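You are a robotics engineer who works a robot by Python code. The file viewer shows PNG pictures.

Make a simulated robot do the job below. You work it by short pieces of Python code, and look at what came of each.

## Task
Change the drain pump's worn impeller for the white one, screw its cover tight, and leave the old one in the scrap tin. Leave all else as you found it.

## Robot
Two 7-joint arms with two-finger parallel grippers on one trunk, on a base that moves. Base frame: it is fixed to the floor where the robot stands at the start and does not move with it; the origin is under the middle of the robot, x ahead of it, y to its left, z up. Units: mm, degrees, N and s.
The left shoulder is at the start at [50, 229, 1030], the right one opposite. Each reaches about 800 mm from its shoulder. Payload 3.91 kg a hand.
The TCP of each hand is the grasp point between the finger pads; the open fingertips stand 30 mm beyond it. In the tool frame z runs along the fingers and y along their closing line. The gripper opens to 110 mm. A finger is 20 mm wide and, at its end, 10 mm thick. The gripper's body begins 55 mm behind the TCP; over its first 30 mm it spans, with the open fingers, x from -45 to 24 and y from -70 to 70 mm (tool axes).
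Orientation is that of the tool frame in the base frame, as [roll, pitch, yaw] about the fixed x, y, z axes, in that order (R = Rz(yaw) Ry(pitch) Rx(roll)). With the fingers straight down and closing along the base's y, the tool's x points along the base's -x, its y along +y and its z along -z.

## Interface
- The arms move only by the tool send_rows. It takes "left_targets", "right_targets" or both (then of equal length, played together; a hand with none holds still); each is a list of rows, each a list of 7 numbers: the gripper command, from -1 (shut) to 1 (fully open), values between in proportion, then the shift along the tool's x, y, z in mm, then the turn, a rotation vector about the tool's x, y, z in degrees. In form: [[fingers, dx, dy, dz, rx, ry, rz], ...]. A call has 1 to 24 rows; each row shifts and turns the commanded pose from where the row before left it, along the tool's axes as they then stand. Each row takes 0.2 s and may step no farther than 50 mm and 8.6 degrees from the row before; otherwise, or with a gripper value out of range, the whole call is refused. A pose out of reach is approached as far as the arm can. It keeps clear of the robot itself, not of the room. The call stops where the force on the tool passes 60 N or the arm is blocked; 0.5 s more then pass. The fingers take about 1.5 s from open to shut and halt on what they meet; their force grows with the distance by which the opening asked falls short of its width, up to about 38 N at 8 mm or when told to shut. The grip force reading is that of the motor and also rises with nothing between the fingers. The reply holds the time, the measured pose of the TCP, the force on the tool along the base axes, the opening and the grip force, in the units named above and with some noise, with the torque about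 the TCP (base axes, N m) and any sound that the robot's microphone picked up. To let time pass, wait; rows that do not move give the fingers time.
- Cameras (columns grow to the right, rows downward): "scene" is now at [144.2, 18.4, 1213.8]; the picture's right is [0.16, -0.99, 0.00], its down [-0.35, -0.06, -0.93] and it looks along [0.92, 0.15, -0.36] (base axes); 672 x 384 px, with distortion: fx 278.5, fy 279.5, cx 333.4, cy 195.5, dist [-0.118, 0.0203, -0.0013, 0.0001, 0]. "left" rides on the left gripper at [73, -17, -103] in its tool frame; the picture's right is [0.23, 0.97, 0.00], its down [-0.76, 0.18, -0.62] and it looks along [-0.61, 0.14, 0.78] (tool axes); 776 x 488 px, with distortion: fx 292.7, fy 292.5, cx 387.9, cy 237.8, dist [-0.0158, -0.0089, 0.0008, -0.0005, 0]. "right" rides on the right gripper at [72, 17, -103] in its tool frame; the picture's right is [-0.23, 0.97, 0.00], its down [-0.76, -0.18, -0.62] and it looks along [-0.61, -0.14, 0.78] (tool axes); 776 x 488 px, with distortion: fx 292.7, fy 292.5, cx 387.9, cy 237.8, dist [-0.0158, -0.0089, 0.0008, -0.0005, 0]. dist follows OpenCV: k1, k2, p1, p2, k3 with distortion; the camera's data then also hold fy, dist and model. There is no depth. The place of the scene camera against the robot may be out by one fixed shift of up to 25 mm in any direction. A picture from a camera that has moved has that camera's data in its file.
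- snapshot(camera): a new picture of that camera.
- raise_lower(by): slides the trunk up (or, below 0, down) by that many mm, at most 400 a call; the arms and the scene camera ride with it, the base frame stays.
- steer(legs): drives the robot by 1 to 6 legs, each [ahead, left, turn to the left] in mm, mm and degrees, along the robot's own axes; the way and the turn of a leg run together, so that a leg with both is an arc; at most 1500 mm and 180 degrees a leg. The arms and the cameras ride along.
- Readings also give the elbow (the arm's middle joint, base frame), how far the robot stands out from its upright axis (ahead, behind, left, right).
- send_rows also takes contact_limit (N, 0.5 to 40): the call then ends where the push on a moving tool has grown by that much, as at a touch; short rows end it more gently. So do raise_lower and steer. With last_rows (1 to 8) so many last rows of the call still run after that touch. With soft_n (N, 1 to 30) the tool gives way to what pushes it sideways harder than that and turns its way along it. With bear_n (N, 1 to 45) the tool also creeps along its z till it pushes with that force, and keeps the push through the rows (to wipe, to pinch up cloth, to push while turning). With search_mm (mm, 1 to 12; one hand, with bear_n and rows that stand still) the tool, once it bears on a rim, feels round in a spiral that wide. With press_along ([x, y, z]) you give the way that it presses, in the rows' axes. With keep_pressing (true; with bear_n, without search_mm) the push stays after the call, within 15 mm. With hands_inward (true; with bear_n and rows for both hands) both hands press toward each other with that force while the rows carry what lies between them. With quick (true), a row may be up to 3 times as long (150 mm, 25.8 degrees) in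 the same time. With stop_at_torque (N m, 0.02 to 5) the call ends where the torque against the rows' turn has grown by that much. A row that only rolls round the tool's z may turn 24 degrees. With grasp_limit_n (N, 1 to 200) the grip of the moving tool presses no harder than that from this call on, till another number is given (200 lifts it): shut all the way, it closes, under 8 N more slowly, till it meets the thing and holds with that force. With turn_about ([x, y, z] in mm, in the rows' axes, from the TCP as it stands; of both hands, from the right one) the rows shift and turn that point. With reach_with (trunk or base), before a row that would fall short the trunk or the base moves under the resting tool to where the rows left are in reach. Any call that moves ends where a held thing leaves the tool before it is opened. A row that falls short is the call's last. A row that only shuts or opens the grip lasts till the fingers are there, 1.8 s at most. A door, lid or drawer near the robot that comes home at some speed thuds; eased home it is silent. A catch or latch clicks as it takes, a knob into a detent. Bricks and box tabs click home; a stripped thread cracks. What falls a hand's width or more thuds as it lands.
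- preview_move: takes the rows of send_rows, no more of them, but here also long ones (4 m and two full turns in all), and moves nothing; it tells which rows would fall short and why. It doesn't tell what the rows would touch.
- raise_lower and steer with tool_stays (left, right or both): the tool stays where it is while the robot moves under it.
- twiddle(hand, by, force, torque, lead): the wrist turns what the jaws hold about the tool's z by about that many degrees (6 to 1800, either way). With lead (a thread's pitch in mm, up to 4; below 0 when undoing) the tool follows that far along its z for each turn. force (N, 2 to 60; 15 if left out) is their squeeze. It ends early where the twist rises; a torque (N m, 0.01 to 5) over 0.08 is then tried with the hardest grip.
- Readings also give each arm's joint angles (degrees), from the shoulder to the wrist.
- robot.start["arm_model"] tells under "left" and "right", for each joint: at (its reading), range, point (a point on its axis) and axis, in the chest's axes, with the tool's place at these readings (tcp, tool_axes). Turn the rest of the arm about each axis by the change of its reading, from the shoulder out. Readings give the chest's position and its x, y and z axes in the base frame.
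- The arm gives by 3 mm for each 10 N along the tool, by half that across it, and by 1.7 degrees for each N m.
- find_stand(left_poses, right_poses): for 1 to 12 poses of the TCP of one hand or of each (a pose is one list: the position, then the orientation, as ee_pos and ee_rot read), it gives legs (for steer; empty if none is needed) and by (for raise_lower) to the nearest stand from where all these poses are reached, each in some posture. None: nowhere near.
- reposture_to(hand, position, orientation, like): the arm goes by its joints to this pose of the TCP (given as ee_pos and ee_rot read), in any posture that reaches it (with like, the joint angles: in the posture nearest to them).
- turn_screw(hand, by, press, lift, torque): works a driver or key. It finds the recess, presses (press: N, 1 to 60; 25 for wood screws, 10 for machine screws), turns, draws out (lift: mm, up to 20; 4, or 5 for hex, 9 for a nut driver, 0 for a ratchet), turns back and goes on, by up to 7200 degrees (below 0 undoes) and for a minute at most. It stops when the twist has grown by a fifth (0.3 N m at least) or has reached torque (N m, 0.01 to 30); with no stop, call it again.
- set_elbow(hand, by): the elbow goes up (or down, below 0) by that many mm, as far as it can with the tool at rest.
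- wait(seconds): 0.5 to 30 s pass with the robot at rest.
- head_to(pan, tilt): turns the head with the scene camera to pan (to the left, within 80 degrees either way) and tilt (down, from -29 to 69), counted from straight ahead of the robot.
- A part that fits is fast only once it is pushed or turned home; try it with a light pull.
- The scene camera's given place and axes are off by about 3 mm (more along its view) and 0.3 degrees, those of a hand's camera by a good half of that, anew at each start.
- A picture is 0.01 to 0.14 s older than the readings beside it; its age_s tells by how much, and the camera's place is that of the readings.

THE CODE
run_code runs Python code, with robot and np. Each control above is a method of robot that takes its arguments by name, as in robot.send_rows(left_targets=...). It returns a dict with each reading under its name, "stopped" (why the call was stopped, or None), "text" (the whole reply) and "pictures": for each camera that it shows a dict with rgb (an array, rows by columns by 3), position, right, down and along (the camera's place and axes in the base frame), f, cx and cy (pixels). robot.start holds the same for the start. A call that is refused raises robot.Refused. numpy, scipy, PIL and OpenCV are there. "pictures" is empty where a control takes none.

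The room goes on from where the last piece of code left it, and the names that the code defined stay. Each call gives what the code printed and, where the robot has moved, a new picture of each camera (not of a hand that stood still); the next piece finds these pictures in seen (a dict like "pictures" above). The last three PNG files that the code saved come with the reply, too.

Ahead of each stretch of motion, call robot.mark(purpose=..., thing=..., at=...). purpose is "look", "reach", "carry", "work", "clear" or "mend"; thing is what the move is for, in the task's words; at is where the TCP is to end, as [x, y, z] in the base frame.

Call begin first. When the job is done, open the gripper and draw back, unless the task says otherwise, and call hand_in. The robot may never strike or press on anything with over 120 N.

Request:
begin()

```text
The code runs in /workdir/runs/start0.
clock: 0.0
left_ee_pos: [340.3, 240.8, 1111.0]
left_ee_rot: [179.9, 0.1, -179.8]
left_wrist_force: [0.4, -0.5, -0.3]
left_wrist_torque: [-0.04, 0.03, 0.02]
left_grip_width: 109.8
left_grip_force: 0.0
left_joint angles: [-11.7, 136.9, 42.8, 106.5, 140.8, -95.2, 42.3]
left_elbow: [110.1, 431.4, 1256.2]
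right_ee_pos: [331.7, -119.1, 1107.4]
right_ee_rot: [179.9, -0.1, -180.0]
right_wrist_force: [0.0, -0.7, -0.8]
right_wrist_torque: [-0.01, 0.01, -0.01]
right_grip_width: 109.8
right_grip_force: 0.0
right_joint angles: [117.2, 33.2, -69.6, 104.9, -55.7, 115.2, -96.1]
right_elbow: [287.0, -385.6, 1158.7]
trunk travel left (down, up): [-250.0, 253.0]
robot x, y, heading: [2.5, -0.0, 0.0]
stands out: [388.0, 295.0, 506.0, 449.0]
chest position: [0.5, -0.2, 1029.7]
chest axes: [[1.0, 0.0, 0.0], [0.0, 1.0, 0.0], [0.0, 0.0, 1.0]]
head pan, tilt: [9.1, 20.8]
at 0 s; pictures: scene, right, left
```

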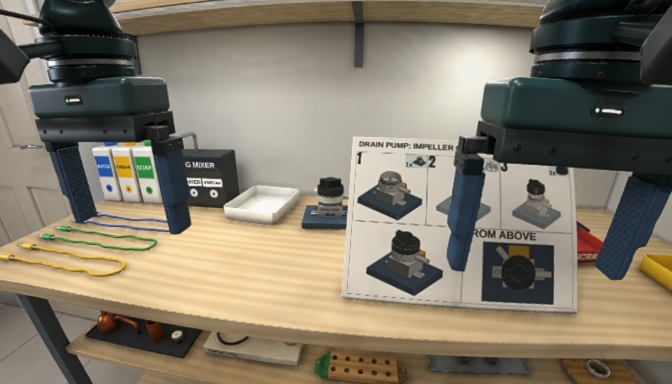

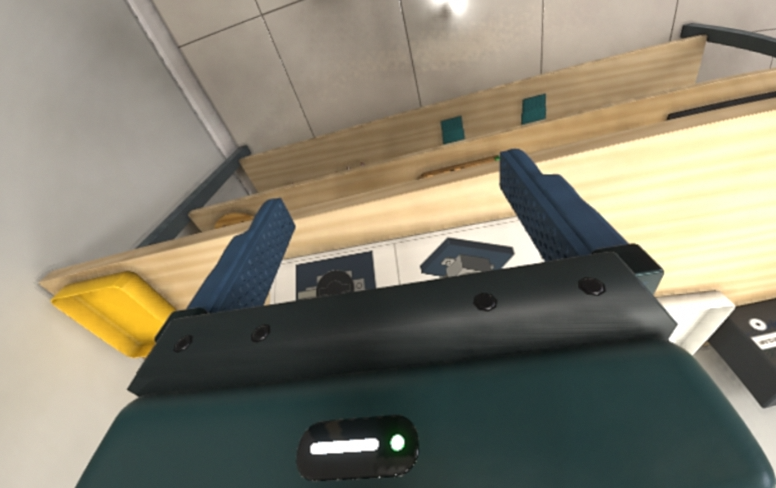

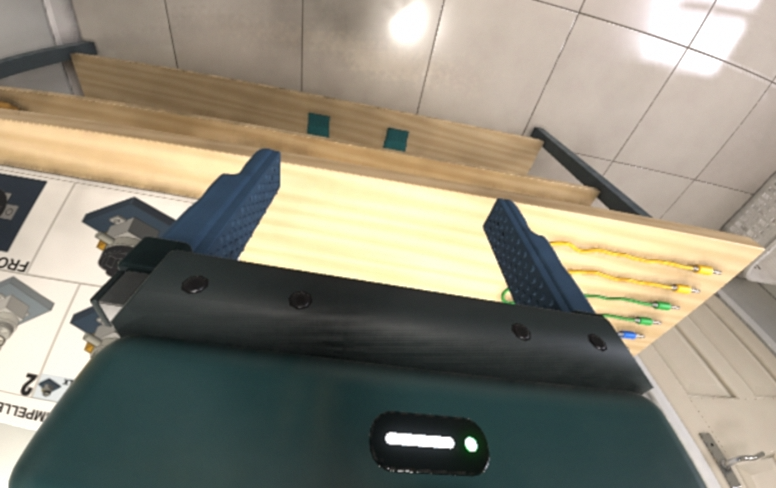

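```python
from PIL import Image
import cv2, json
def save(p,name,crop=None,s=1):
    im=Image.fromarray(np.asarray(p['rgb']).astype(np.uint8))
    if crop: im=im.crop(crop)
    if s!=1: im=im.resize((int(im.width*s),int(im.height*s)),Image.LANCZOS)
    im.save(name)
p=robot.start['pictures']['scene']
print({k:v for k,v in p.items() if k!='rgb'})
print(robot.start.keys())
print(robot.start['arm_model'])
save(p,'a.png',(330,120,600,330),5)
save(p,'b.png',(190,130,390,260),6)
save(p,'c.png',None,2.2)
```

```text
{'position': array([ 144.2,   18.4, 1213.8]), 'right': array([ 0.1578, -0.9875,  0.    ]), 'down': array([-0.3509, -0.0561, -0.9347]), 'along': array([ 0.923 ,  0.1475, -0.3554]), 'f': 278.5, 'cx': 333.4, 'cy': 195.5, 'fy': 279.5, 'dist': array([-1.18e-01,  2.03e-02, -1.30e-03,  1.00e-04,  0.00e+00]), 'model': 'radial', 'age_s': 0.032}
dict_keys(['stopped', 'text', 'clock', 'left_ee_pos', 'left_ee_rot', 'left_wrist_force', 'left_wrist_torque', 'left_grip_width', 'left_grip_force', 'left_joint angles', 'left_elbow', 'right_ee_pos', 'right_ee_rot', 'right_wrist_force', 'right_wrist_torque', 'right_grip_width', 'right_grip_force', 'right_joint angles', 'right_elbow', 'trunk travel left (down, up)', 'robot x, y, heading', 'stands out', 'chest position', 'chest axes', 'head pan, tilt', 'pictures', 'arm_model'])
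{'left': {'at': [-11.65, 136.86, 42.84, 106.52, 140.84, -95.22, 42.35], 'range': [[-66.0, 170.0], [-23.0, 147.0], [-147.0, 147.0], [2.0, 144.0], [-164.0, 164.0], [-115.0, 115.0], [-172.0, 172.0]], 'point': [[50.0, 164.6, 0.0], [50.0, 229.0, 0.0], [63.7, 292.6, 66.5], [111.9, 431.1, 227.7], [190.1, 377.0, 251.9], [340.4, 240.3, 270.5], [340.4, 240.3, 215.5]], 'axis': [[0.0, -1.0, 0.0], [0.9794, 0.0, -0.202], [-0.1474, -0.6838, -0.7146], [0.5647, 0.5351, -0.6284], [-0.7366, 0.6701, -0.0913], [-0.6729, -0.7397, -0.0006], [-0.0006, -0.0002, 1.0]], 'slides': [False, False, False, False, False, False, False], 'tcp': [340.5, 240.3, 80.5], 'tool_axes': [[-1.0, -0.001, -0.0006], [-0.001, 1.0, 0.0002], [0.0006, 0.0002, -1.0]]}, 'right': {'at': [117.18, 33.18, -69.64, 104.92, -55.72, 115.16, -96.06], 'range': [[-66.0, 170.0], [-23.0, 147.0], [-147.0, 147.0], [2.0, 144.0], [-164.0, 164.0], [-115.0, 115.0], [-172.0, 172.0]], 'point': [[50.0, -164.6, 0.0], [50.0, -229.0, 0.0], [119.2, -279.9, 35.5], [286.8, -383.0, 129.4], [311.9, -303.2, 180.6], [331.4, -119.8, 267.7], [331.5, -119.7, 212.7]], 'axis': [[0.0, -1.0, 0.0], [0.4567, 0.0, -0.8896], [0.7445, -0.5473, 0.3822], [-0.5976, -0.2911, 0.7471], [0.0959, 0.8991, 0.427], [-0.9944, 0.1061, -0.0001], [0.0004, 0.002, -1.0]], 'slides': [False, False, False, False, False, False, False], 'tcp': [331.5, -119.4, 77.7], 'tool_axes': [[-1.0, 0.0006, -0.0004], [0.0006, 1.0, 0.002], [0.0004, 0.002, -1.0]]}}
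at 0 s; pictures: a.png, b.png, c.png
```

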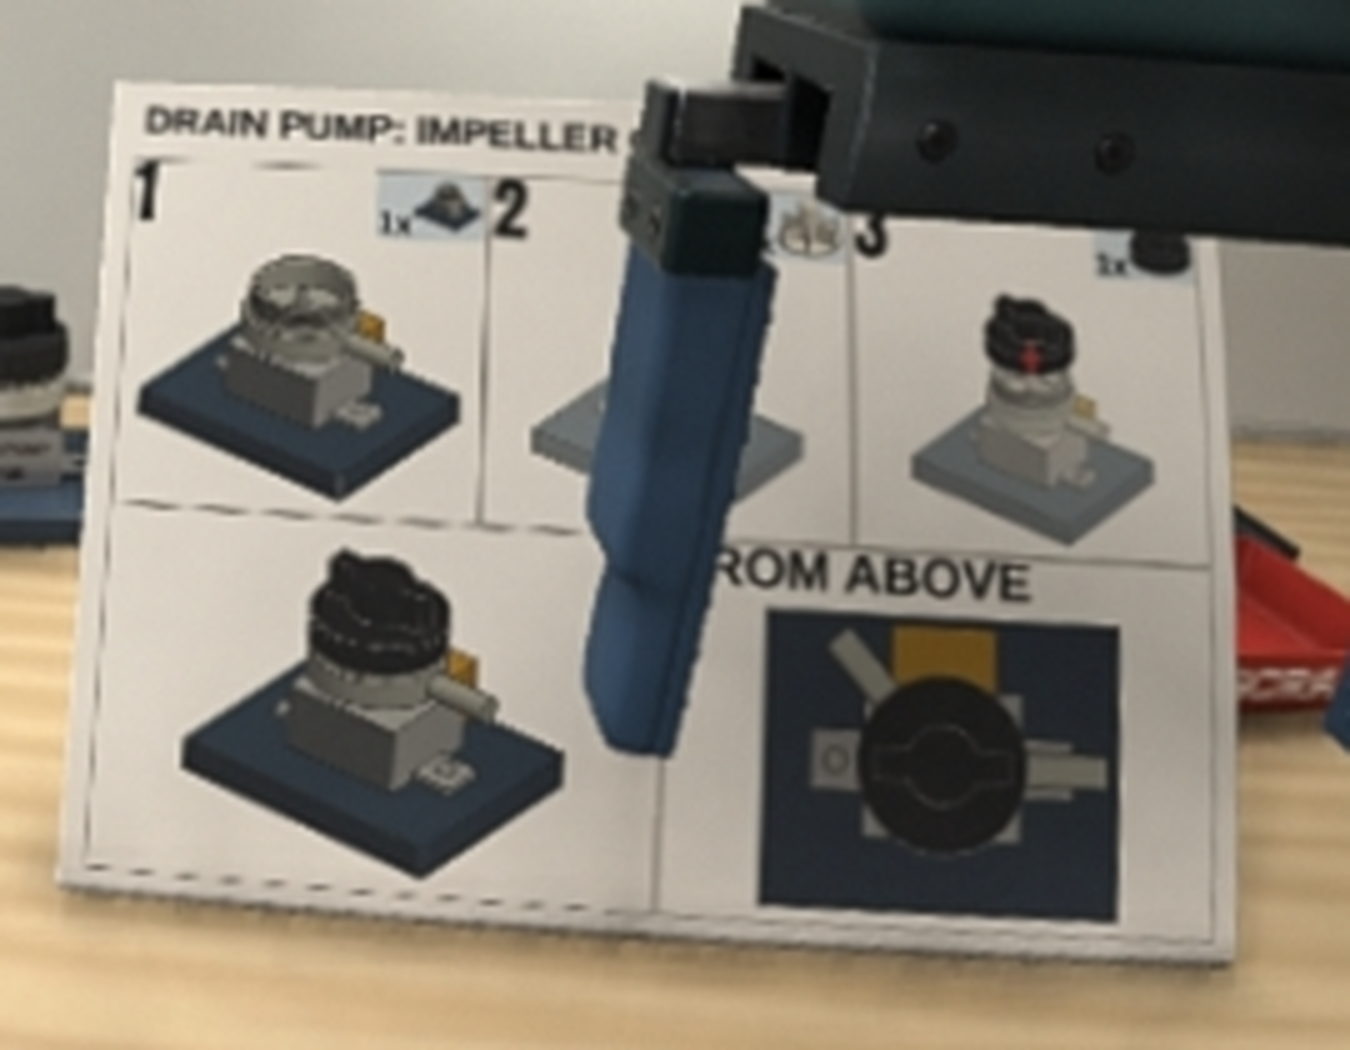

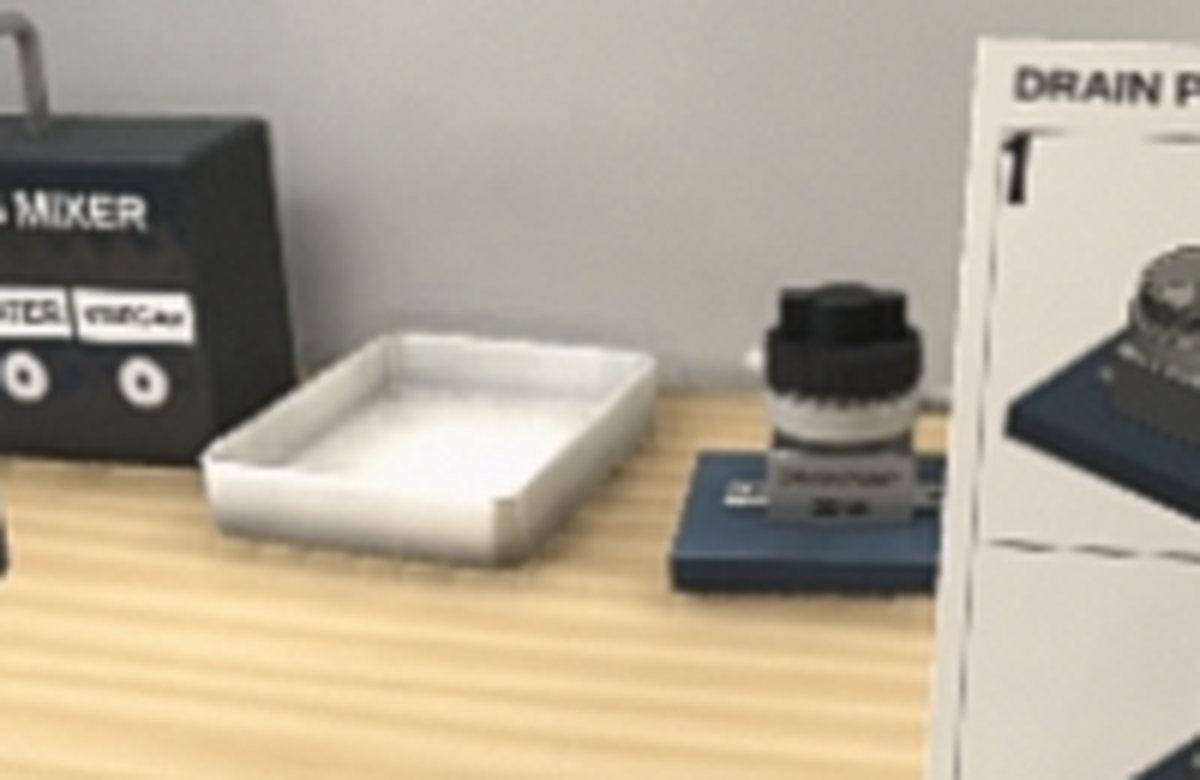

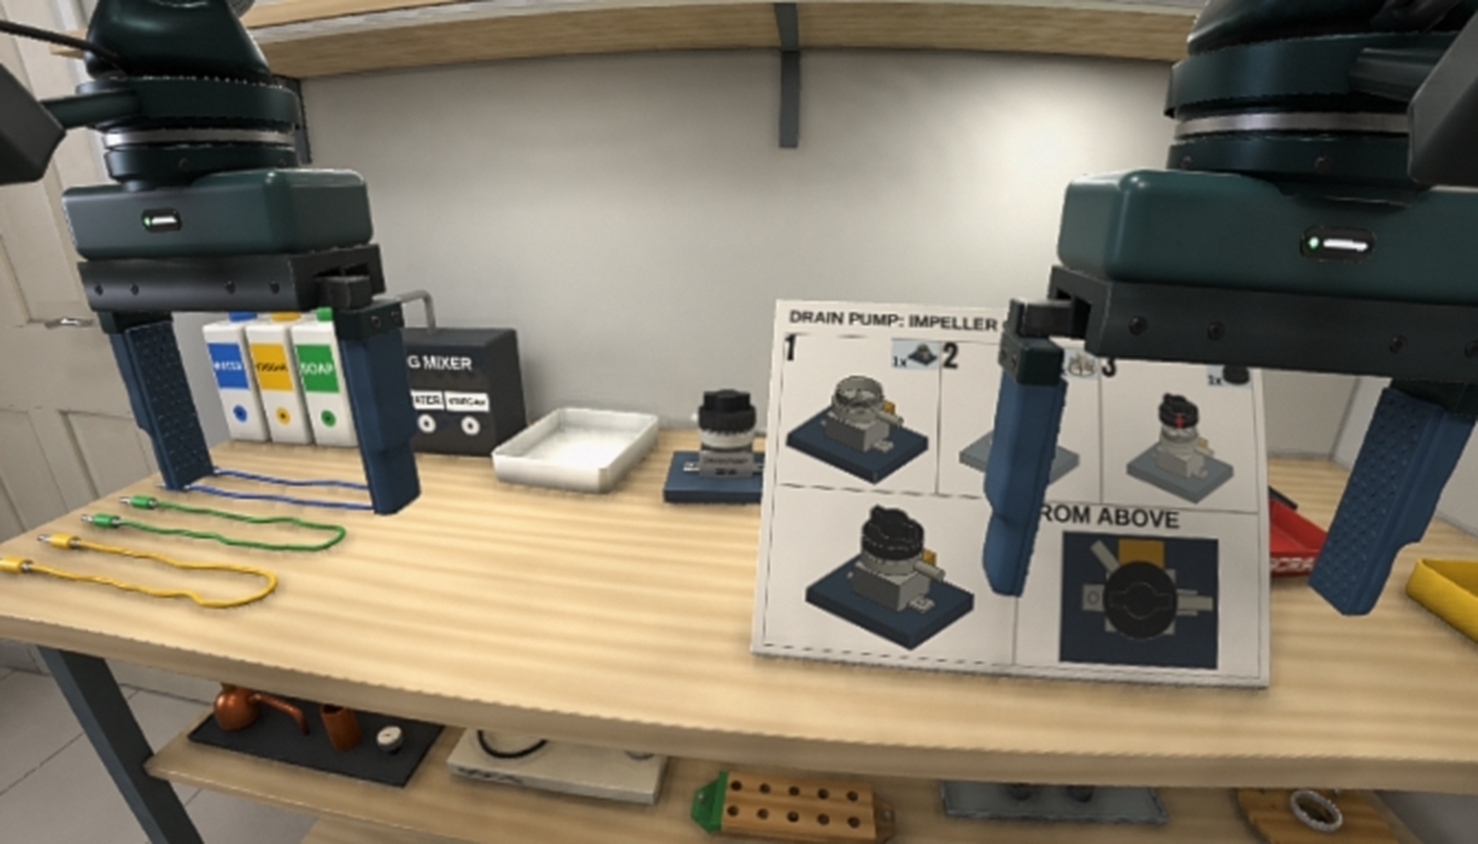

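```python
from scipy.spatial.transform import Rotation as Rot
def KD(p):
    K=np.array([[p['f'],0,p['cx']],[0,p.get('fy',p['f']),p['cy']],[0,0,1.]])
    return K,np.array(p['dist'],float)
def ray(p,u,v):
    K,D=KD(p)
    x,y=cv2.undistortPointsIter(np.array([[[u,v]]],float),K,D,None,None,(3,100,1e-9))[0,0]
    d=x*np.array(p['right'])+y*np.array(p['down'])+np.array(p['along'])
    return np.array(p['position'],float),d/np.linalg.norm(d)
def onz(p,u,v,z):
    o,d=ray(p,u,v); return o+d*(z-o[2])/d[2]
def proj(p,P):
    K,D=KD(p); P=np.atleast_2d(np.array(P,float))-np.array(p['position'])
    Q=np.stack([P@p['right'],P@p['down'],P@p['along']],1)
    return cv2.projectPoints(Q,np.zeros(3),np.zeros(3),K,D)[0][:,0]
def tri(*obs):
    A=np.zeros((3,3));b=np.zeros(3);rs=[]
    for p,u,v in obs:
        o,d=ray(p,u,v);M=np.eye(3)-np.outer(d,d);A+=M;b+=M@o;rs.append((o,M))
    P=np.linalg.solve(A,b)
    return P.round(1),[round(float(np.linalg.norm(M@(P-o))),1) for o,M in rs]
S0=robot.start['pictures']
save(S0['right'],'a.png',None,2)
save(S0['left'],'b.png',None,2)
print(tri((S0['scene'],341.5,296.5),(S0['left'],150,199)))
print(tri((S0['scene'],11,257),(S0['left'],707,271)))
print(tri((S0['scene'],28,246),(S0['left'],686,289)))
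print(tri((S0['scene'],63,228),(S0['left'],646,321)))
```

```text
(array([438.5,  49.3, 976.7]), [15.9, 15.9])
(array([455.2, 768.3, 909.8]), [0.1, 0.1])
(array([484.5, 747.6, 923.3]), [2.7, 2.7])
(array([550.2, 718.2, 938.6]), [3.0, 3.0])
at 0 s; pictures: a.png, b.png
```

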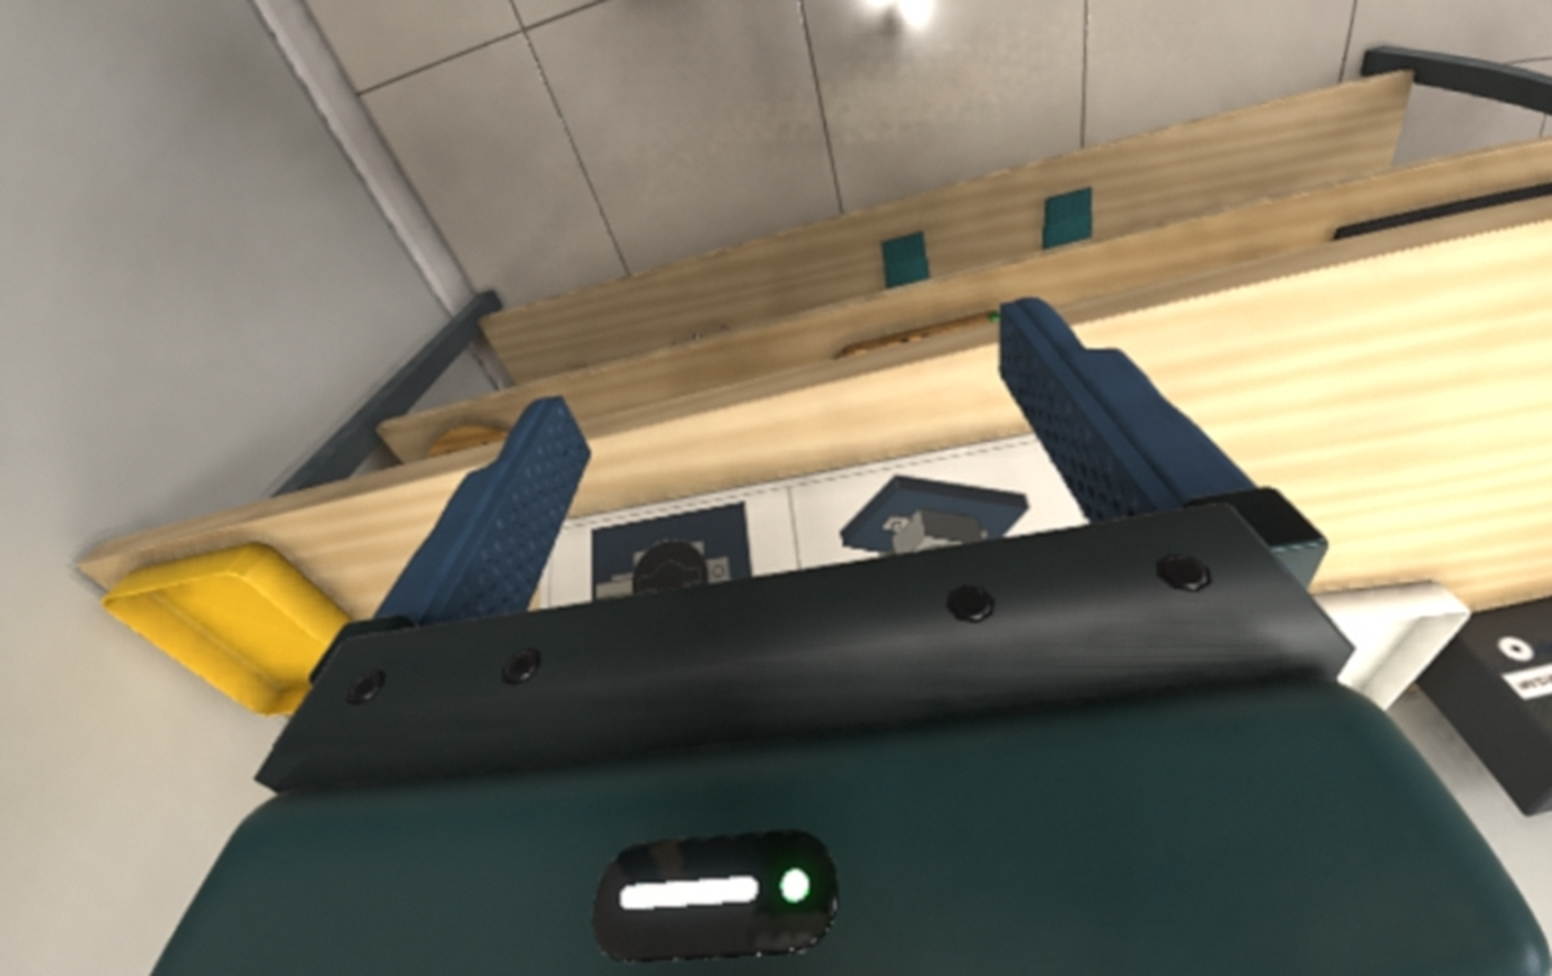

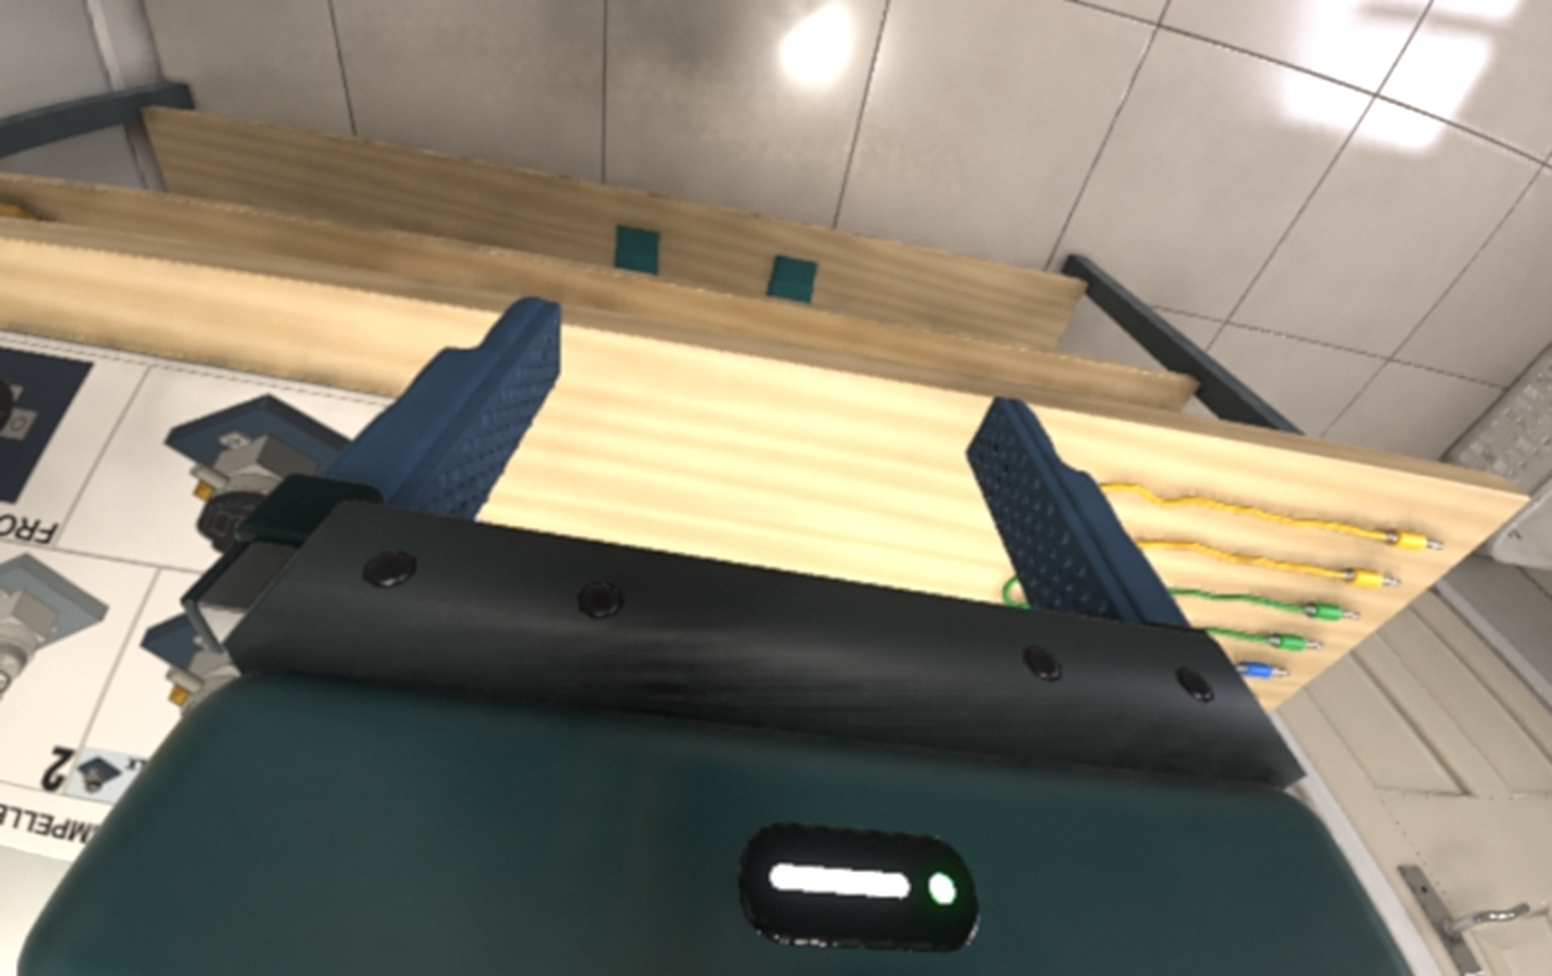

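```python
sc,L,R=S0['scene'],S0['left'],S0['right']
print(tri((sc,461,302.4),(R,395.5,243.5),(L,75,183.5)), tri((R,395.5,243.5),(L,75,183.5)))
print(tri((sc,481.6,301),(R,372.5,251.5),(L,46.5,181)), tri((R,372.5,251.5),(L,46.5,181)))
print(tri((sc,415,295.5),(R,448.5,238),(L,134,197.5)), tri((R,448.5,238),(L,134,197.5)))
print('2',tri((sc,432,161),(L,29,383)))
for z in (900,920):
  print(z)
  for n,(u,v) in dict(cardBL=(341.5,296.5),cardBR=(576.5,312.5),pumpbaseFL=(302,228.5),trayFL=(225,219),trayFR=(273.5,224),scrap=(590,262),wall=(310,195),benchedge=(330,335)).items():
    print(n,onz(sc,u,v,z).round())
```

```text
(array([ 547.3, -152.1,  864.3]), [7.3, 6.0, 2.1]) (array([ 549.8, -158.1,  857. ]), [0.5, 0.5])
(array([ 550.5, -189.5,  867.9]), [7.6, 5.9, 3.2]) (array([ 553.5, -196.7,  860.1]), [0.7, 0.7])
(array([550.1, -70.7, 869.4]), [8.2, 6.2, 3.0]) (array([552.6, -75.9, 862.2]), [0.3, 0.3])
2 (array([ 651.9,  -80.2, 1088.7]), [6.9, 6.9])
900
cardBL [503.  62. 900.]
cardBR [ 503. -316.  900.]
pumpbaseFL [725. 188. 900.]
trayFL [742. 403. 900.]
trayFR [737. 266. 900.]
scrap [ 657. -441.  900.]
wall [952. 223. 900.]
benchedge [422.  68. 900.]
920
cardBL [480.  59. 920.]
cardBR [ 480. -295.  920.]
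pumpbaseFL [688. 178. 920.]
trayFL [704. 379. 920.]
trayFR [699. 250. 920.]
scrap [ 625. -412.  920.]
wall [900. 210. 920.]
benchedge [404.  64. 920.]
at 0 s; pictures: none, as the robot has not moved
```

```python
def RM(e): return Rot.from_euler('xyz',e,degrees=True).as_matrix()
def overlay(p,lines,name,crop=None,s=3,col=(255,0,0),pts=()):
    im=Image.fromarray(np.asarray(p['rgb']).astype(np.uint8))
    if crop is None: crop=(0,0,im.width,im.height)
    im=im.crop(crop); im=np.array(im.resize((int(im.width*s),int(im.height*s)),Image.BICUBIC))
    for l in lines:
        uv=(proj(p,l)+0.5-np.array(crop[:2]))*s-0.5
        cv2.polylines(im,[np.round(uv*16).astype(np.int32)],False,col,1,cv2.LINE_AA,4)
    for q in pts:
        uv=((proj(p,q)+0.5-np.array(crop[:2]))*s-0.5)[0]
        cv2.drawMarker(im,tuple(int(round(a)) for a in uv),(0,255,0),cv2.MARKER_CROSS,10,1)
    if name: Image.fromarray(im).save(name)
    return im
def fingers(r,h):
    P=np.array(r[h+'_ee_pos']);Rm=RM(r[h+'_ee_rot']);w=r[h+'_grip_width']/2
    out=[]
    for sg in(1,-1):
        out.append([P+Rm@np.array(a) for a in [(-10,sg*w,-20),(-10,sg*w,30),(10,sg*w,30),(10,sg*w,-20)]])
        out.append([P+Rm@np.array(a) for a in [(-10,sg*w,30),(-10,sg*(w+10),30),(10,sg*(w+10),30),(10,sg*w,30)]])
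    return out
ls=fingers(robot.start,'left')+fingers(robot.start,'right')
overlay(sc,ls,'a.png',(40,130,220,260),7)
overlay(sc,ls,'b.png',(430,150,672,310),6)
```

```text
at 0 s; pictures: a.png, b.png
```

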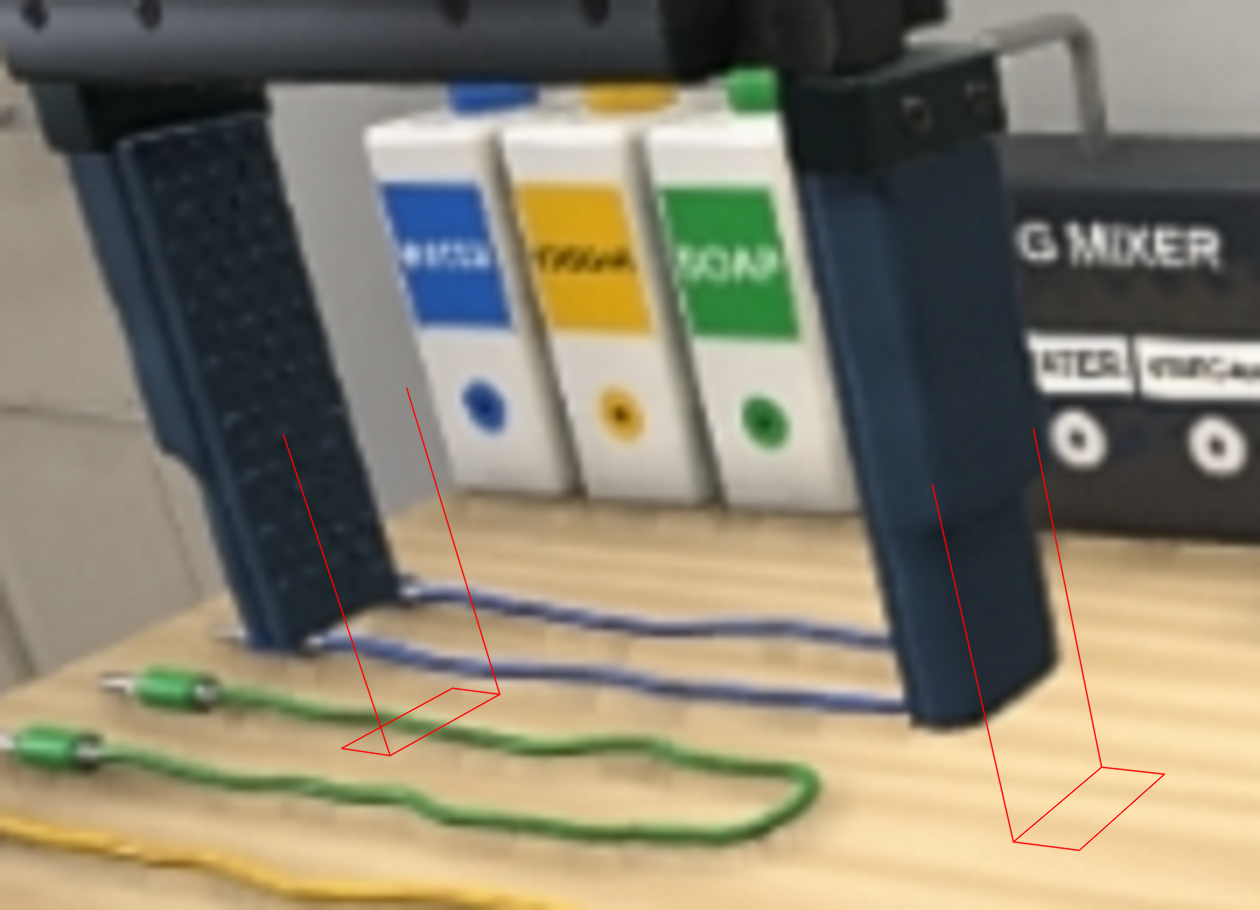

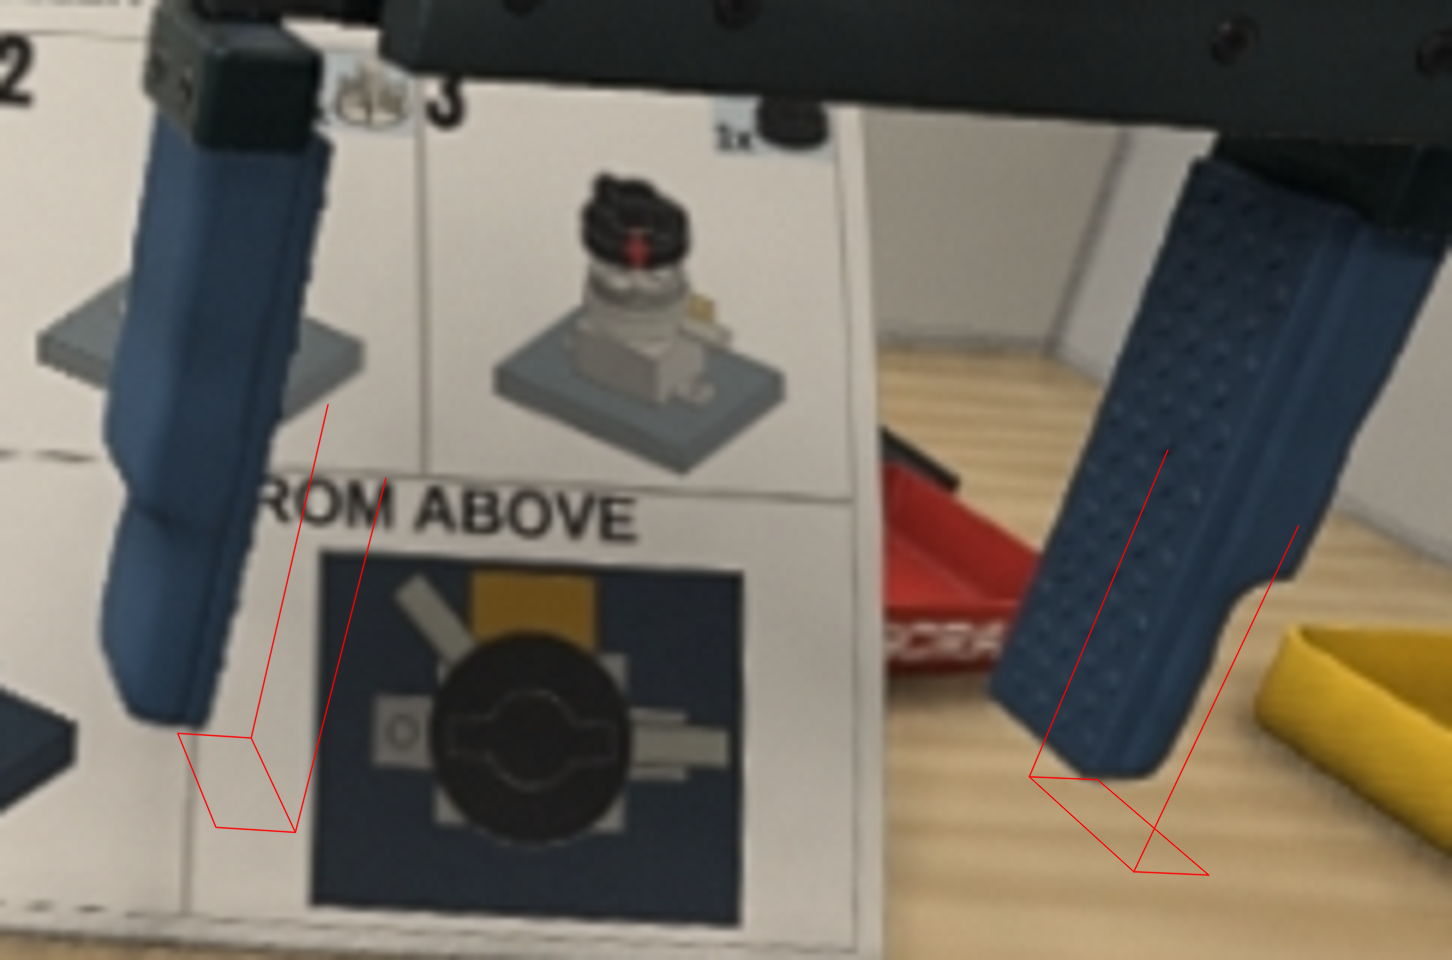

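```python
from scipy.optimize import least_squares
def tp(r,h,a): return np.array(r[h+'_ee_pos'])+RM(r[h+'_ee_rot'])@np.array(a,float)
s=robot.start
A=lambda u,v:((u+.5)/7-.5+40,(v+.5)/7-.5+130)
B=lambda u,v:((u+.5)/6-.5+430,(v+.5)/6-.5+150)
obs=[(tp(s,'left',(10,55,30)),A(292,655)),(tp(s,'left',(-10,55,30)),A(402,598)),
(tp(s,'left',(10,-55,30)),A(912,724)),
(tp(s,'right',(10,55,30)),B(205,730)),(tp(s,'right',(-10,-55,30)),B(988,692)),(tp(s,'right',(10,-55,30)),B(1085,780)),
(np.array([549.8,-158.1,857]),(461,302.4)),(np.array([553.5,-196.7,860.1]),(481.6,301)),(np.array([552.6,-75.9,862.2]),(415,295.5))]
def shifted(p,d):
    q=dict(p);q['position']=np.array(p['position'])+d;return q
f=lambda d:np.concatenate([proj(shifted(sc,d),P)[0]-uv for P,uv in obs])
res=least_squares(f,np.zeros(3));print(res.x,res.fun.round(1))
DS=res.x
sc1=shifted(sc,DS)
z=851
for n,(u,v) in dict(cardBL=(341.5,296.5),cardBR=(576.5,312.5),pumpbaseFL=(302,228.5),trayFL=(225,219),trayFR=(273.5,224),scrap=(590,262),wall=(310,195),benchedge=(330,335),corner=(605,209),yel=(640,268)).items():
    print(n,onz(sc1,u,v,z).round())
print(tri((sc1,432,161),(L,29,383)))
def onx(p,u,v,x):
    o,d=ray(p,u,v); return o+d*(x-o[0])/d[0]
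for x in (650,670): print('cardtop',onx(sc1,353,136.5,x))
for x in (840,870): print('captop',onx(sc1,331,179,x),onx(sc1,318,190,x),onx(sc1,343.5,190,x))
print('shelf',[onx(sc1,330,22,x).round() for x in (800,900,1000)],onx(sc1,358,67,1030))
save(sc,'a.png',(215,170,360,240),10)
```

```text
[  0.72315801 -13.02642052 -14.61903055] [-0.2  0.6  0.6  0.7 -1.4  1.6  1.6  0.5 -1.1 -1.   0.  -0.6 -0.2 -1.
  0.8 -1.  -0.6 -0.8]
cardBL [543.  54. 851.]
cardBR [ 543. -366.  851.]
pumpbaseFL [790. 194. 851.]
trayFL [808. 433. 851.]
trayFR [803. 280. 851.]
scrap [ 714. -505.  851.]
wall [1041.  232.  851.]
benchedge [453.  60. 851.]
corner [1064. -798.  851.]
yel [ 698. -614.  851.]
(array([ 675.3,  -98.5, 1074.6]), [1.1, 1.1])
cardtop [ 650.           50.21221417 1120.50753011]
cardtop [ 670.           51.98773152 1117.39222437]
captop [840.         122.89048767 977.74793869] [840.         158.72098695 944.89327092] [840.          89.16256909 948.81952402]
captop [870.         127.96259917 968.19073505] [870.         165.33956773 933.91803697] [870.          92.77896017 938.01374988]
shelf [array([ 800.,  117., 1342.]), array([ 900.,  135., 1364.]), array([1000.,  152., 1386.])] [1030.           73.20750704 1267.4020185 ]
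at 0 s; pictures: a.png
```

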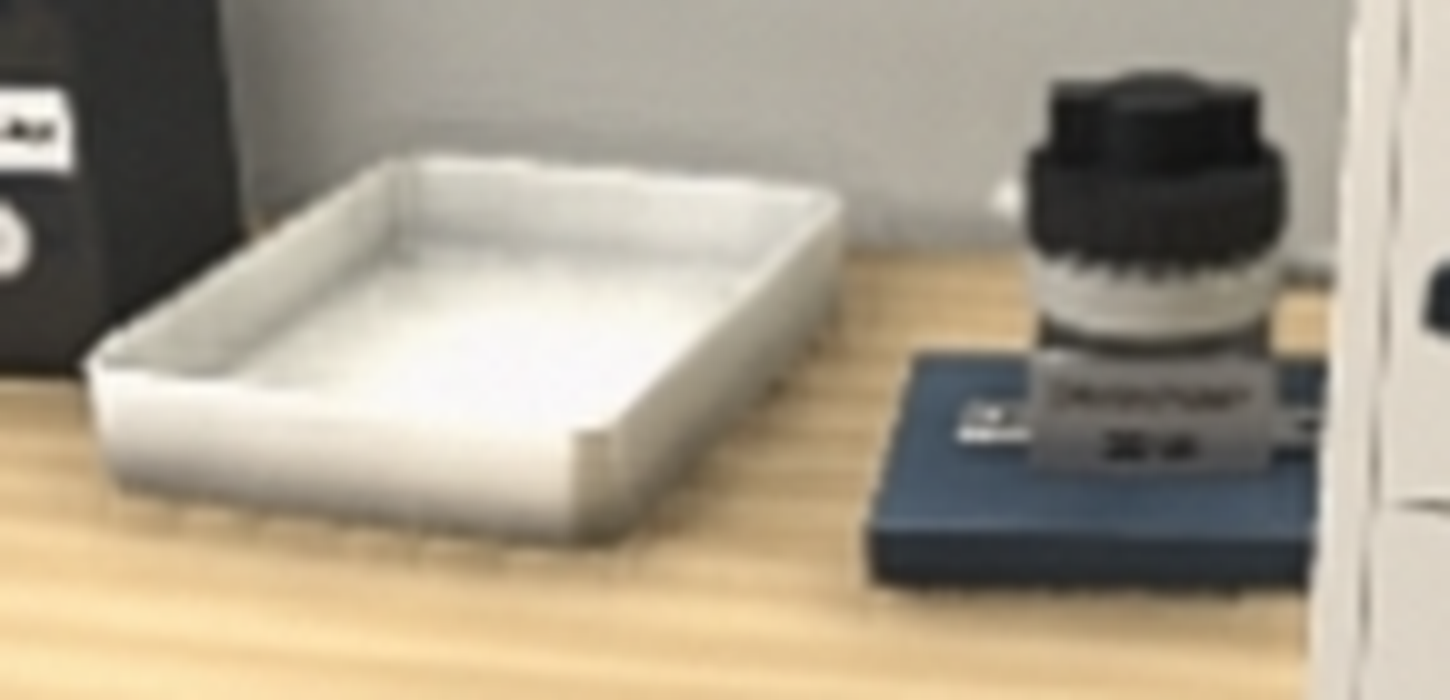

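```python
print(robot.find_stand(left_poses=[[860,126,960,180,0,180],[860,126,1060,180,0,180],[870,340,900,180,0,180]]))
print(robot.find_stand(left_poses=[[860,126,960,180,0,180]],right_poses=[[850,-150,900,180,0,180]]))
print(robot.find_stand(left_poses=[[860,126,960,180,0,180]],right_poses=[[850,-150,900,180,0,180],[780,-480,920,180,0,180]]))
print(onz(sc1,330,3,1395),onx(sc1,330,22,1045))
print('lower shelf',tri((R,706,36),(L,543,142)),tri((R,239,159),(L,71,53)))
print('mid shelf',tri((R,188,214),(L,0,88)))
print('leg foot',tri((R,686,25),(L,536,128)),tri((R,246,146),(L,92,43)))
print('bench corner',onz(R,38,284,820),onz(L,765,248,851), onz(L,400,183,851))
```

```text
{'stopped': None, 'text': 'legs: [[225.0, 75.0, 0.0], [0.0, 0.0, -60.0]]\nby: 0.0', 'legs': [[225.0, 75.0, 0.0], [0.0, 0.0, -60.0]], 'by': 0.0, 'pictures': {}}
{'stopped': None, 'text': 'legs: None\nby: None', 'legs': None, 'by': None, 'pictures': {}}
{'stopped': None, 'text': 'legs: None\nby: None', 'legs': None, 'by': None, 'pictures': {}}
[ 853.48348929  126.52964966 1395.        ] [1045.          159.39561115 1396.05630534]
lower shelf (array([536.6, 913.8,  88.8]), [3.6, 3.6]) (array([ 603.7, -809. ,   75.3]), [5.9, 5.9])
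mid shelf (array([  838.2, -1301.7,   -44.7]), [2.7, 2.7])
leg foot (array([512.1, 910.8,  -5.4]), [3.0, 3.0]) (array([ 588.7, -816.3,  -37. ]), [4.6, 4.6])
bench corner [ 515.83282611 -902.40331211  820.        ] [420.12061717 937.30113642 851.        ] [451.8001997  284.42186176 851.        ]
at 0 s; pictures: scene
```

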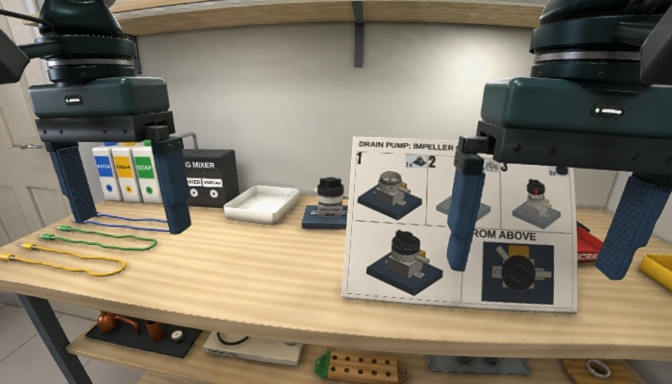

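```python
def stand(l=None,r=None):
    k={}
    if l:k['left_poses']=l
    if r:k['right_poses']=r
    o=robot.find_stand(**k); return o['legs'],o['by']
for x in (740,780,820,860,900,940):
    print(x,stand([[x,250,960,180,0,180]]),stand([[x,500,960,180,0,150]]),stand(None,[[x,-200,1150,180,0,180]]))
for x in (700,740,780,820):
    print('both',x,stand([[x,450,960,180,0,180]],[[x,150,960,180,0,180]]))
print(stand([[860,126,950,180,0,135],[860,126,1080,180,0,135]]))
print(stand([[860,126,950,180,0,135],[850,-150,880,180,0,135]]))
print(stand([[860,126,950,180,0,135],[850,-150,880,180,0,135],[770,-450,920,180,0,135]]))
```

```text
740 ([[225.0, 0.0, 0.0]], 0.0) ([[225.0, 225.0, 0.0]], 0.0) ([[225.0, 0.0, 0.0]], 200.0)
780 ([[225.0, 0.0, 0.0], [0.0, 0.0, -15.0]], 0.0) ([[225.0, 150.0, 0.0], [0.0, 0.0, -15.0]], 0.0) ([[225.0, 0.0, 0.0], [0.0, 0.0, 15.0]], 200.0)
820 ([[225.0, 0.0, 0.0], [0.0, 0.0, -15.0]], 100.0) ([[225.0, 150.0, 0.0], [0.0, 0.0, -30.0]], 0.0) ([[225.0, 0.0, 0.0], [0.0, 0.0, 30.0]], 100.0)
860 ([[225.0, 75.0, 0.0], [0.0, 0.0, -30.0]], 0.0) ([[225.0, 225.0, 0.0], [0.0, 0.0, -30.0]], 100.0) ([[225.0, 0.0, 0.0], [0.0, 0.0, 30.0]], 200.0)
900 ([[225.0, 75.0, 0.0], [0.0, 0.0, -60.0]], 0.0) ([[225.0, 300.0, 0.0], [0.0, 0.0, -60.0]], 0.0) ([[225.0, 0.0, 0.0], [0.0, 0.0, 60.0]], 200.0)
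940 ([[225.0, 150.0, 0.0], [0.0, 0.0, -60.0]], 100.0) ([[225.0, 375.0, 0.0], [0.0, 0.0, -60.0]], 100.0) ([[225.0, -75.0, 0.0], [0.0, 0.0, 60.0]], 200.0)
both 700 ([[225.0, 225.0, 0.0]], 0.0)
both 740 ([[225.0, 300.0, 0.0]], 0.0)
both 780 ([[225.0, 300.0, 0.0]], 100.0)
both 820 ([[225.0, 300.0, 0.0]], 100.0)
([[225.0, 0.0, 0.0], [0.0, 0.0, -30.0]], 200.0)
([[225.0, -150.0, 0.0], [0.0, 0.0, -30.0]], 100.0)
([[225.0, -150.0, 0.0], [0.0, 0.0, -60.0]], 0.0)
at 0 s; pictures: scene
```

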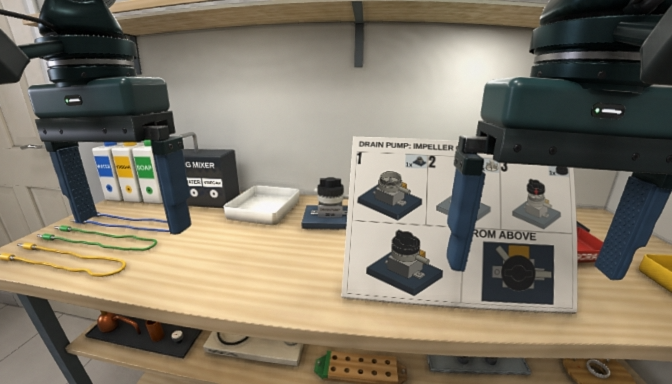

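```python
def show(r,keys=('left',)):
    print('stopped:',r['stopped'],'| t',r.get('clock'))
    for h in keys:
        print(h,'pos',r[h+'_ee_pos'],'rot',r[h+'_ee_rot'],'F',r[h+'_wrist_force'],'T',r[h+'_wrist_torque'],'w',r[h+'_grip_width'],'gf',r[h+'_grip_force'])
        print('  q',r[h+'_joint angles'],'elbow',r[h+'_elbow'])
    print('base',r['robot x, y, heading'],'chest',r['chest position'],'head',r['head pan, tilt'])
    known=('clock','left_','right_','trunk travel','robot x','stands out','chest ','head pan')
    for ln in r['text'].split('\n'):
        if not ln.startswith(known): print('  >>',ln)
def arcleg(dx,dy,th):
    t=np.radians(th); k=1 if abs(t)<1e-6 else np.sin(t/2)/(t/2)
    c,s_=np.cos(-t/2),np.sin(-t/2)
    return [float((c*dx-s_*dy)/k),float((s_*dx+c*dy)/k),float(th)]
robot.mark(purpose='reach',thing="drain pump's cover",at=[603,-124,1340])
r=robot.raise_lower(by=230); show(r)
leg=arcleg(220,50,-60);print(leg)
r=robot.steer(legs=[leg]); show(r,('left','right'))
r=robot.head_to(pan=60,tilt=42); show(r)
```

```text
stopped: None | t 3.4
left pos [340.4, 241.5, 1338.7] rot [179.9, 0.1, -179.8] F [-0.9, -0.6, 0.4] T [0.0, 0.02, -0.03] w 109.8 gf 0.0
  q [-11.7, 136.8, 42.9, 106.5, 140.8, -95.3, 42.4] elbow [110.9, 431.1, 1484.5]
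base [2.5, -0.0, 0.0] chest [0.9, -0.2, 1258.5] head [9.1, 20.8]
[173.33799128584903, 160.5367147374812, -60.0]
stopped: None | t 6.3
left pos [595.3, -134.0, 1339.4] rot [180.0, 0.0, 119.2] F [-0.5, -0.3, -0.2] T [0.0, 0.0, -0.01] w 109.8 gf 0.0
  q [-11.7, 136.9, 42.9, 106.4, 140.9, -95.4, 42.3] elbow [649.6, 158.0, 1488.4]
right pos [277.1, -301.4, 1337.6] rot [179.9, 0.0, 119.0] F [0.0, 0.1, 0.4] T [0.02, -0.02, -0.02] w 109.8 gf 0.1
  q [117.2, 33.1, -69.6, 104.8, -55.7, 115.3, -96.1] elbow [21.9, -390.0, 1386.9]
base [216.3, 44.6, -60.9] chest [219.5, 45.2, 1259.3] head [9.1, 20.8]
stopped: None | t 7.9
left pos [595.0, -133.7, 1339.5] rot [-180.0, 0.0, 119.1] F [-0.8, 0.3, -1.0] T [0.01, 0.0, 0.01] w 109.8 gf 0.0
  q [-11.7, 136.9, 42.9, 106.4, 140.9, -95.4, 42.3] elbow [649.6, 158.0, 1488.4]
base [216.0, 44.7, -60.9] chest [219.2, 45.7, 1259.3] head [60.0, 42.1]
at 8 s; pictures: scene, right, left
```

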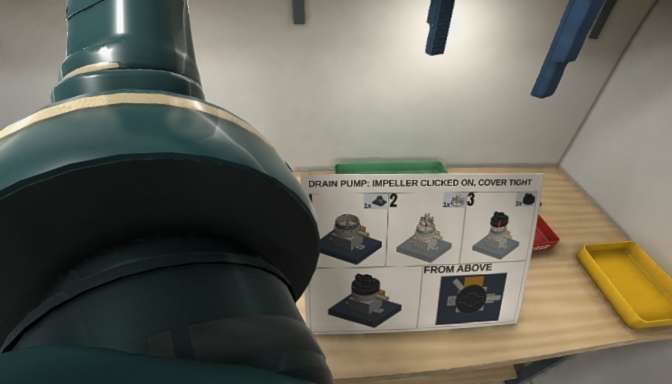

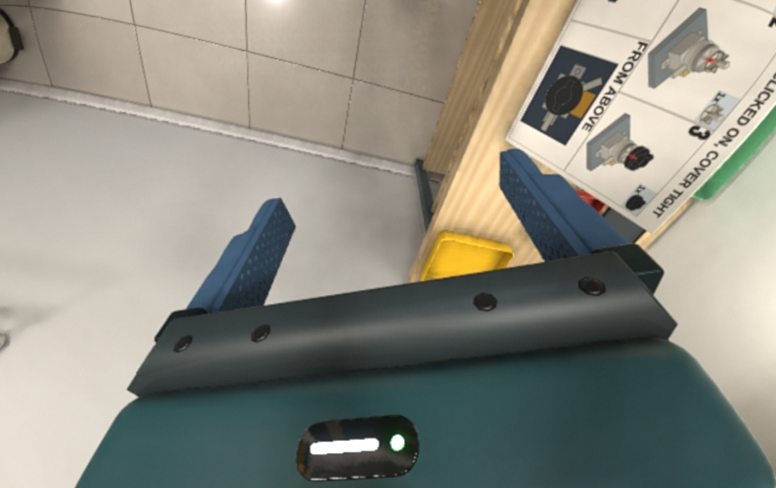

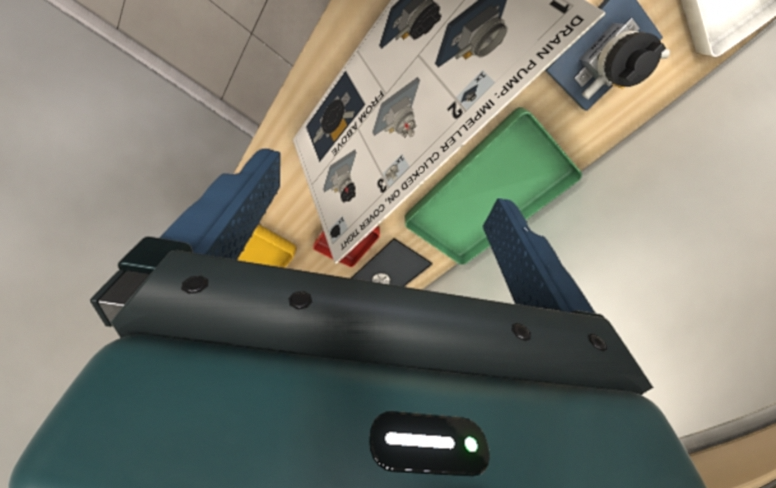

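```python
S1=dict(seen)
L1=S1['left']
save(S1['scene'],'a.png',(300,165,560,340),5.5)
def rot180(name): Image.open(name).rotate(180).save(name)
save(L1,'b.png',(280,90,520,300),6); rot180('b.png')
save(L1,'c.png',(540,0,776,130),6)
for n,(u,v,z) in dict(imp=(381,278,865),matA=(395,239,853),matB=(432,264,853),scrapA=(379,231,881),scrapB=(352,265,881),scrapC=(314,246,881),greenA=(524,110,881),greenB=(581,175,881),greenC=(462,264,881),greenD=(406,218,881),cap=(634,59,965),plateA=(587,110,868),tray=(697,55,881)).items():
    print(n,onz(L1,u,v,z).round())
s1=shifted(S1['scene'],Rot.from_euler('z',-60.9,degrees=True).as_matrix()@DS)
print('card TR',tri((s1,543,173),(L1,337,263)),tri((shifted(S1['scene'],DS),543,173),(L1,337,263)))
print('card TL',tri((sc1,353,136.5),(L1,604,12)))
print('cap',tri((sc1,330.7,179.5),(L1,642,62)))
```

```text
imp [ 940. -542.  865.]
matA [ 878. -418.  853.]
matB [1016. -414.  853.]
scrapA [ 817. -410.  881.]
scrapB [ 839. -544.  881.]
scrapC [ 727. -556.  881.]
greenA [829. -20. 881.]
greenB [1035.   -9.  881.]
greenC [1052. -344.  881.]
greenD [ 838. -339.  881.]
cap [841. 121. 965.]
plateA [924.  64. 868.]
tray [967. 239. 881.]
card TR (array([ 706.4, -383.8, 1092.8]), [1.7, 1.7]) (array([ 700. , -371.3, 1106.8]), [1.4, 1.4])
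card TL (array([ 689.4,   54.1, 1114.5]), [0.4, 0.4])
cap (array([848.7, 124.8, 973.4]), [0.4, 0.4])
at 8 s; pictures: a.png, b.png, c.png
```

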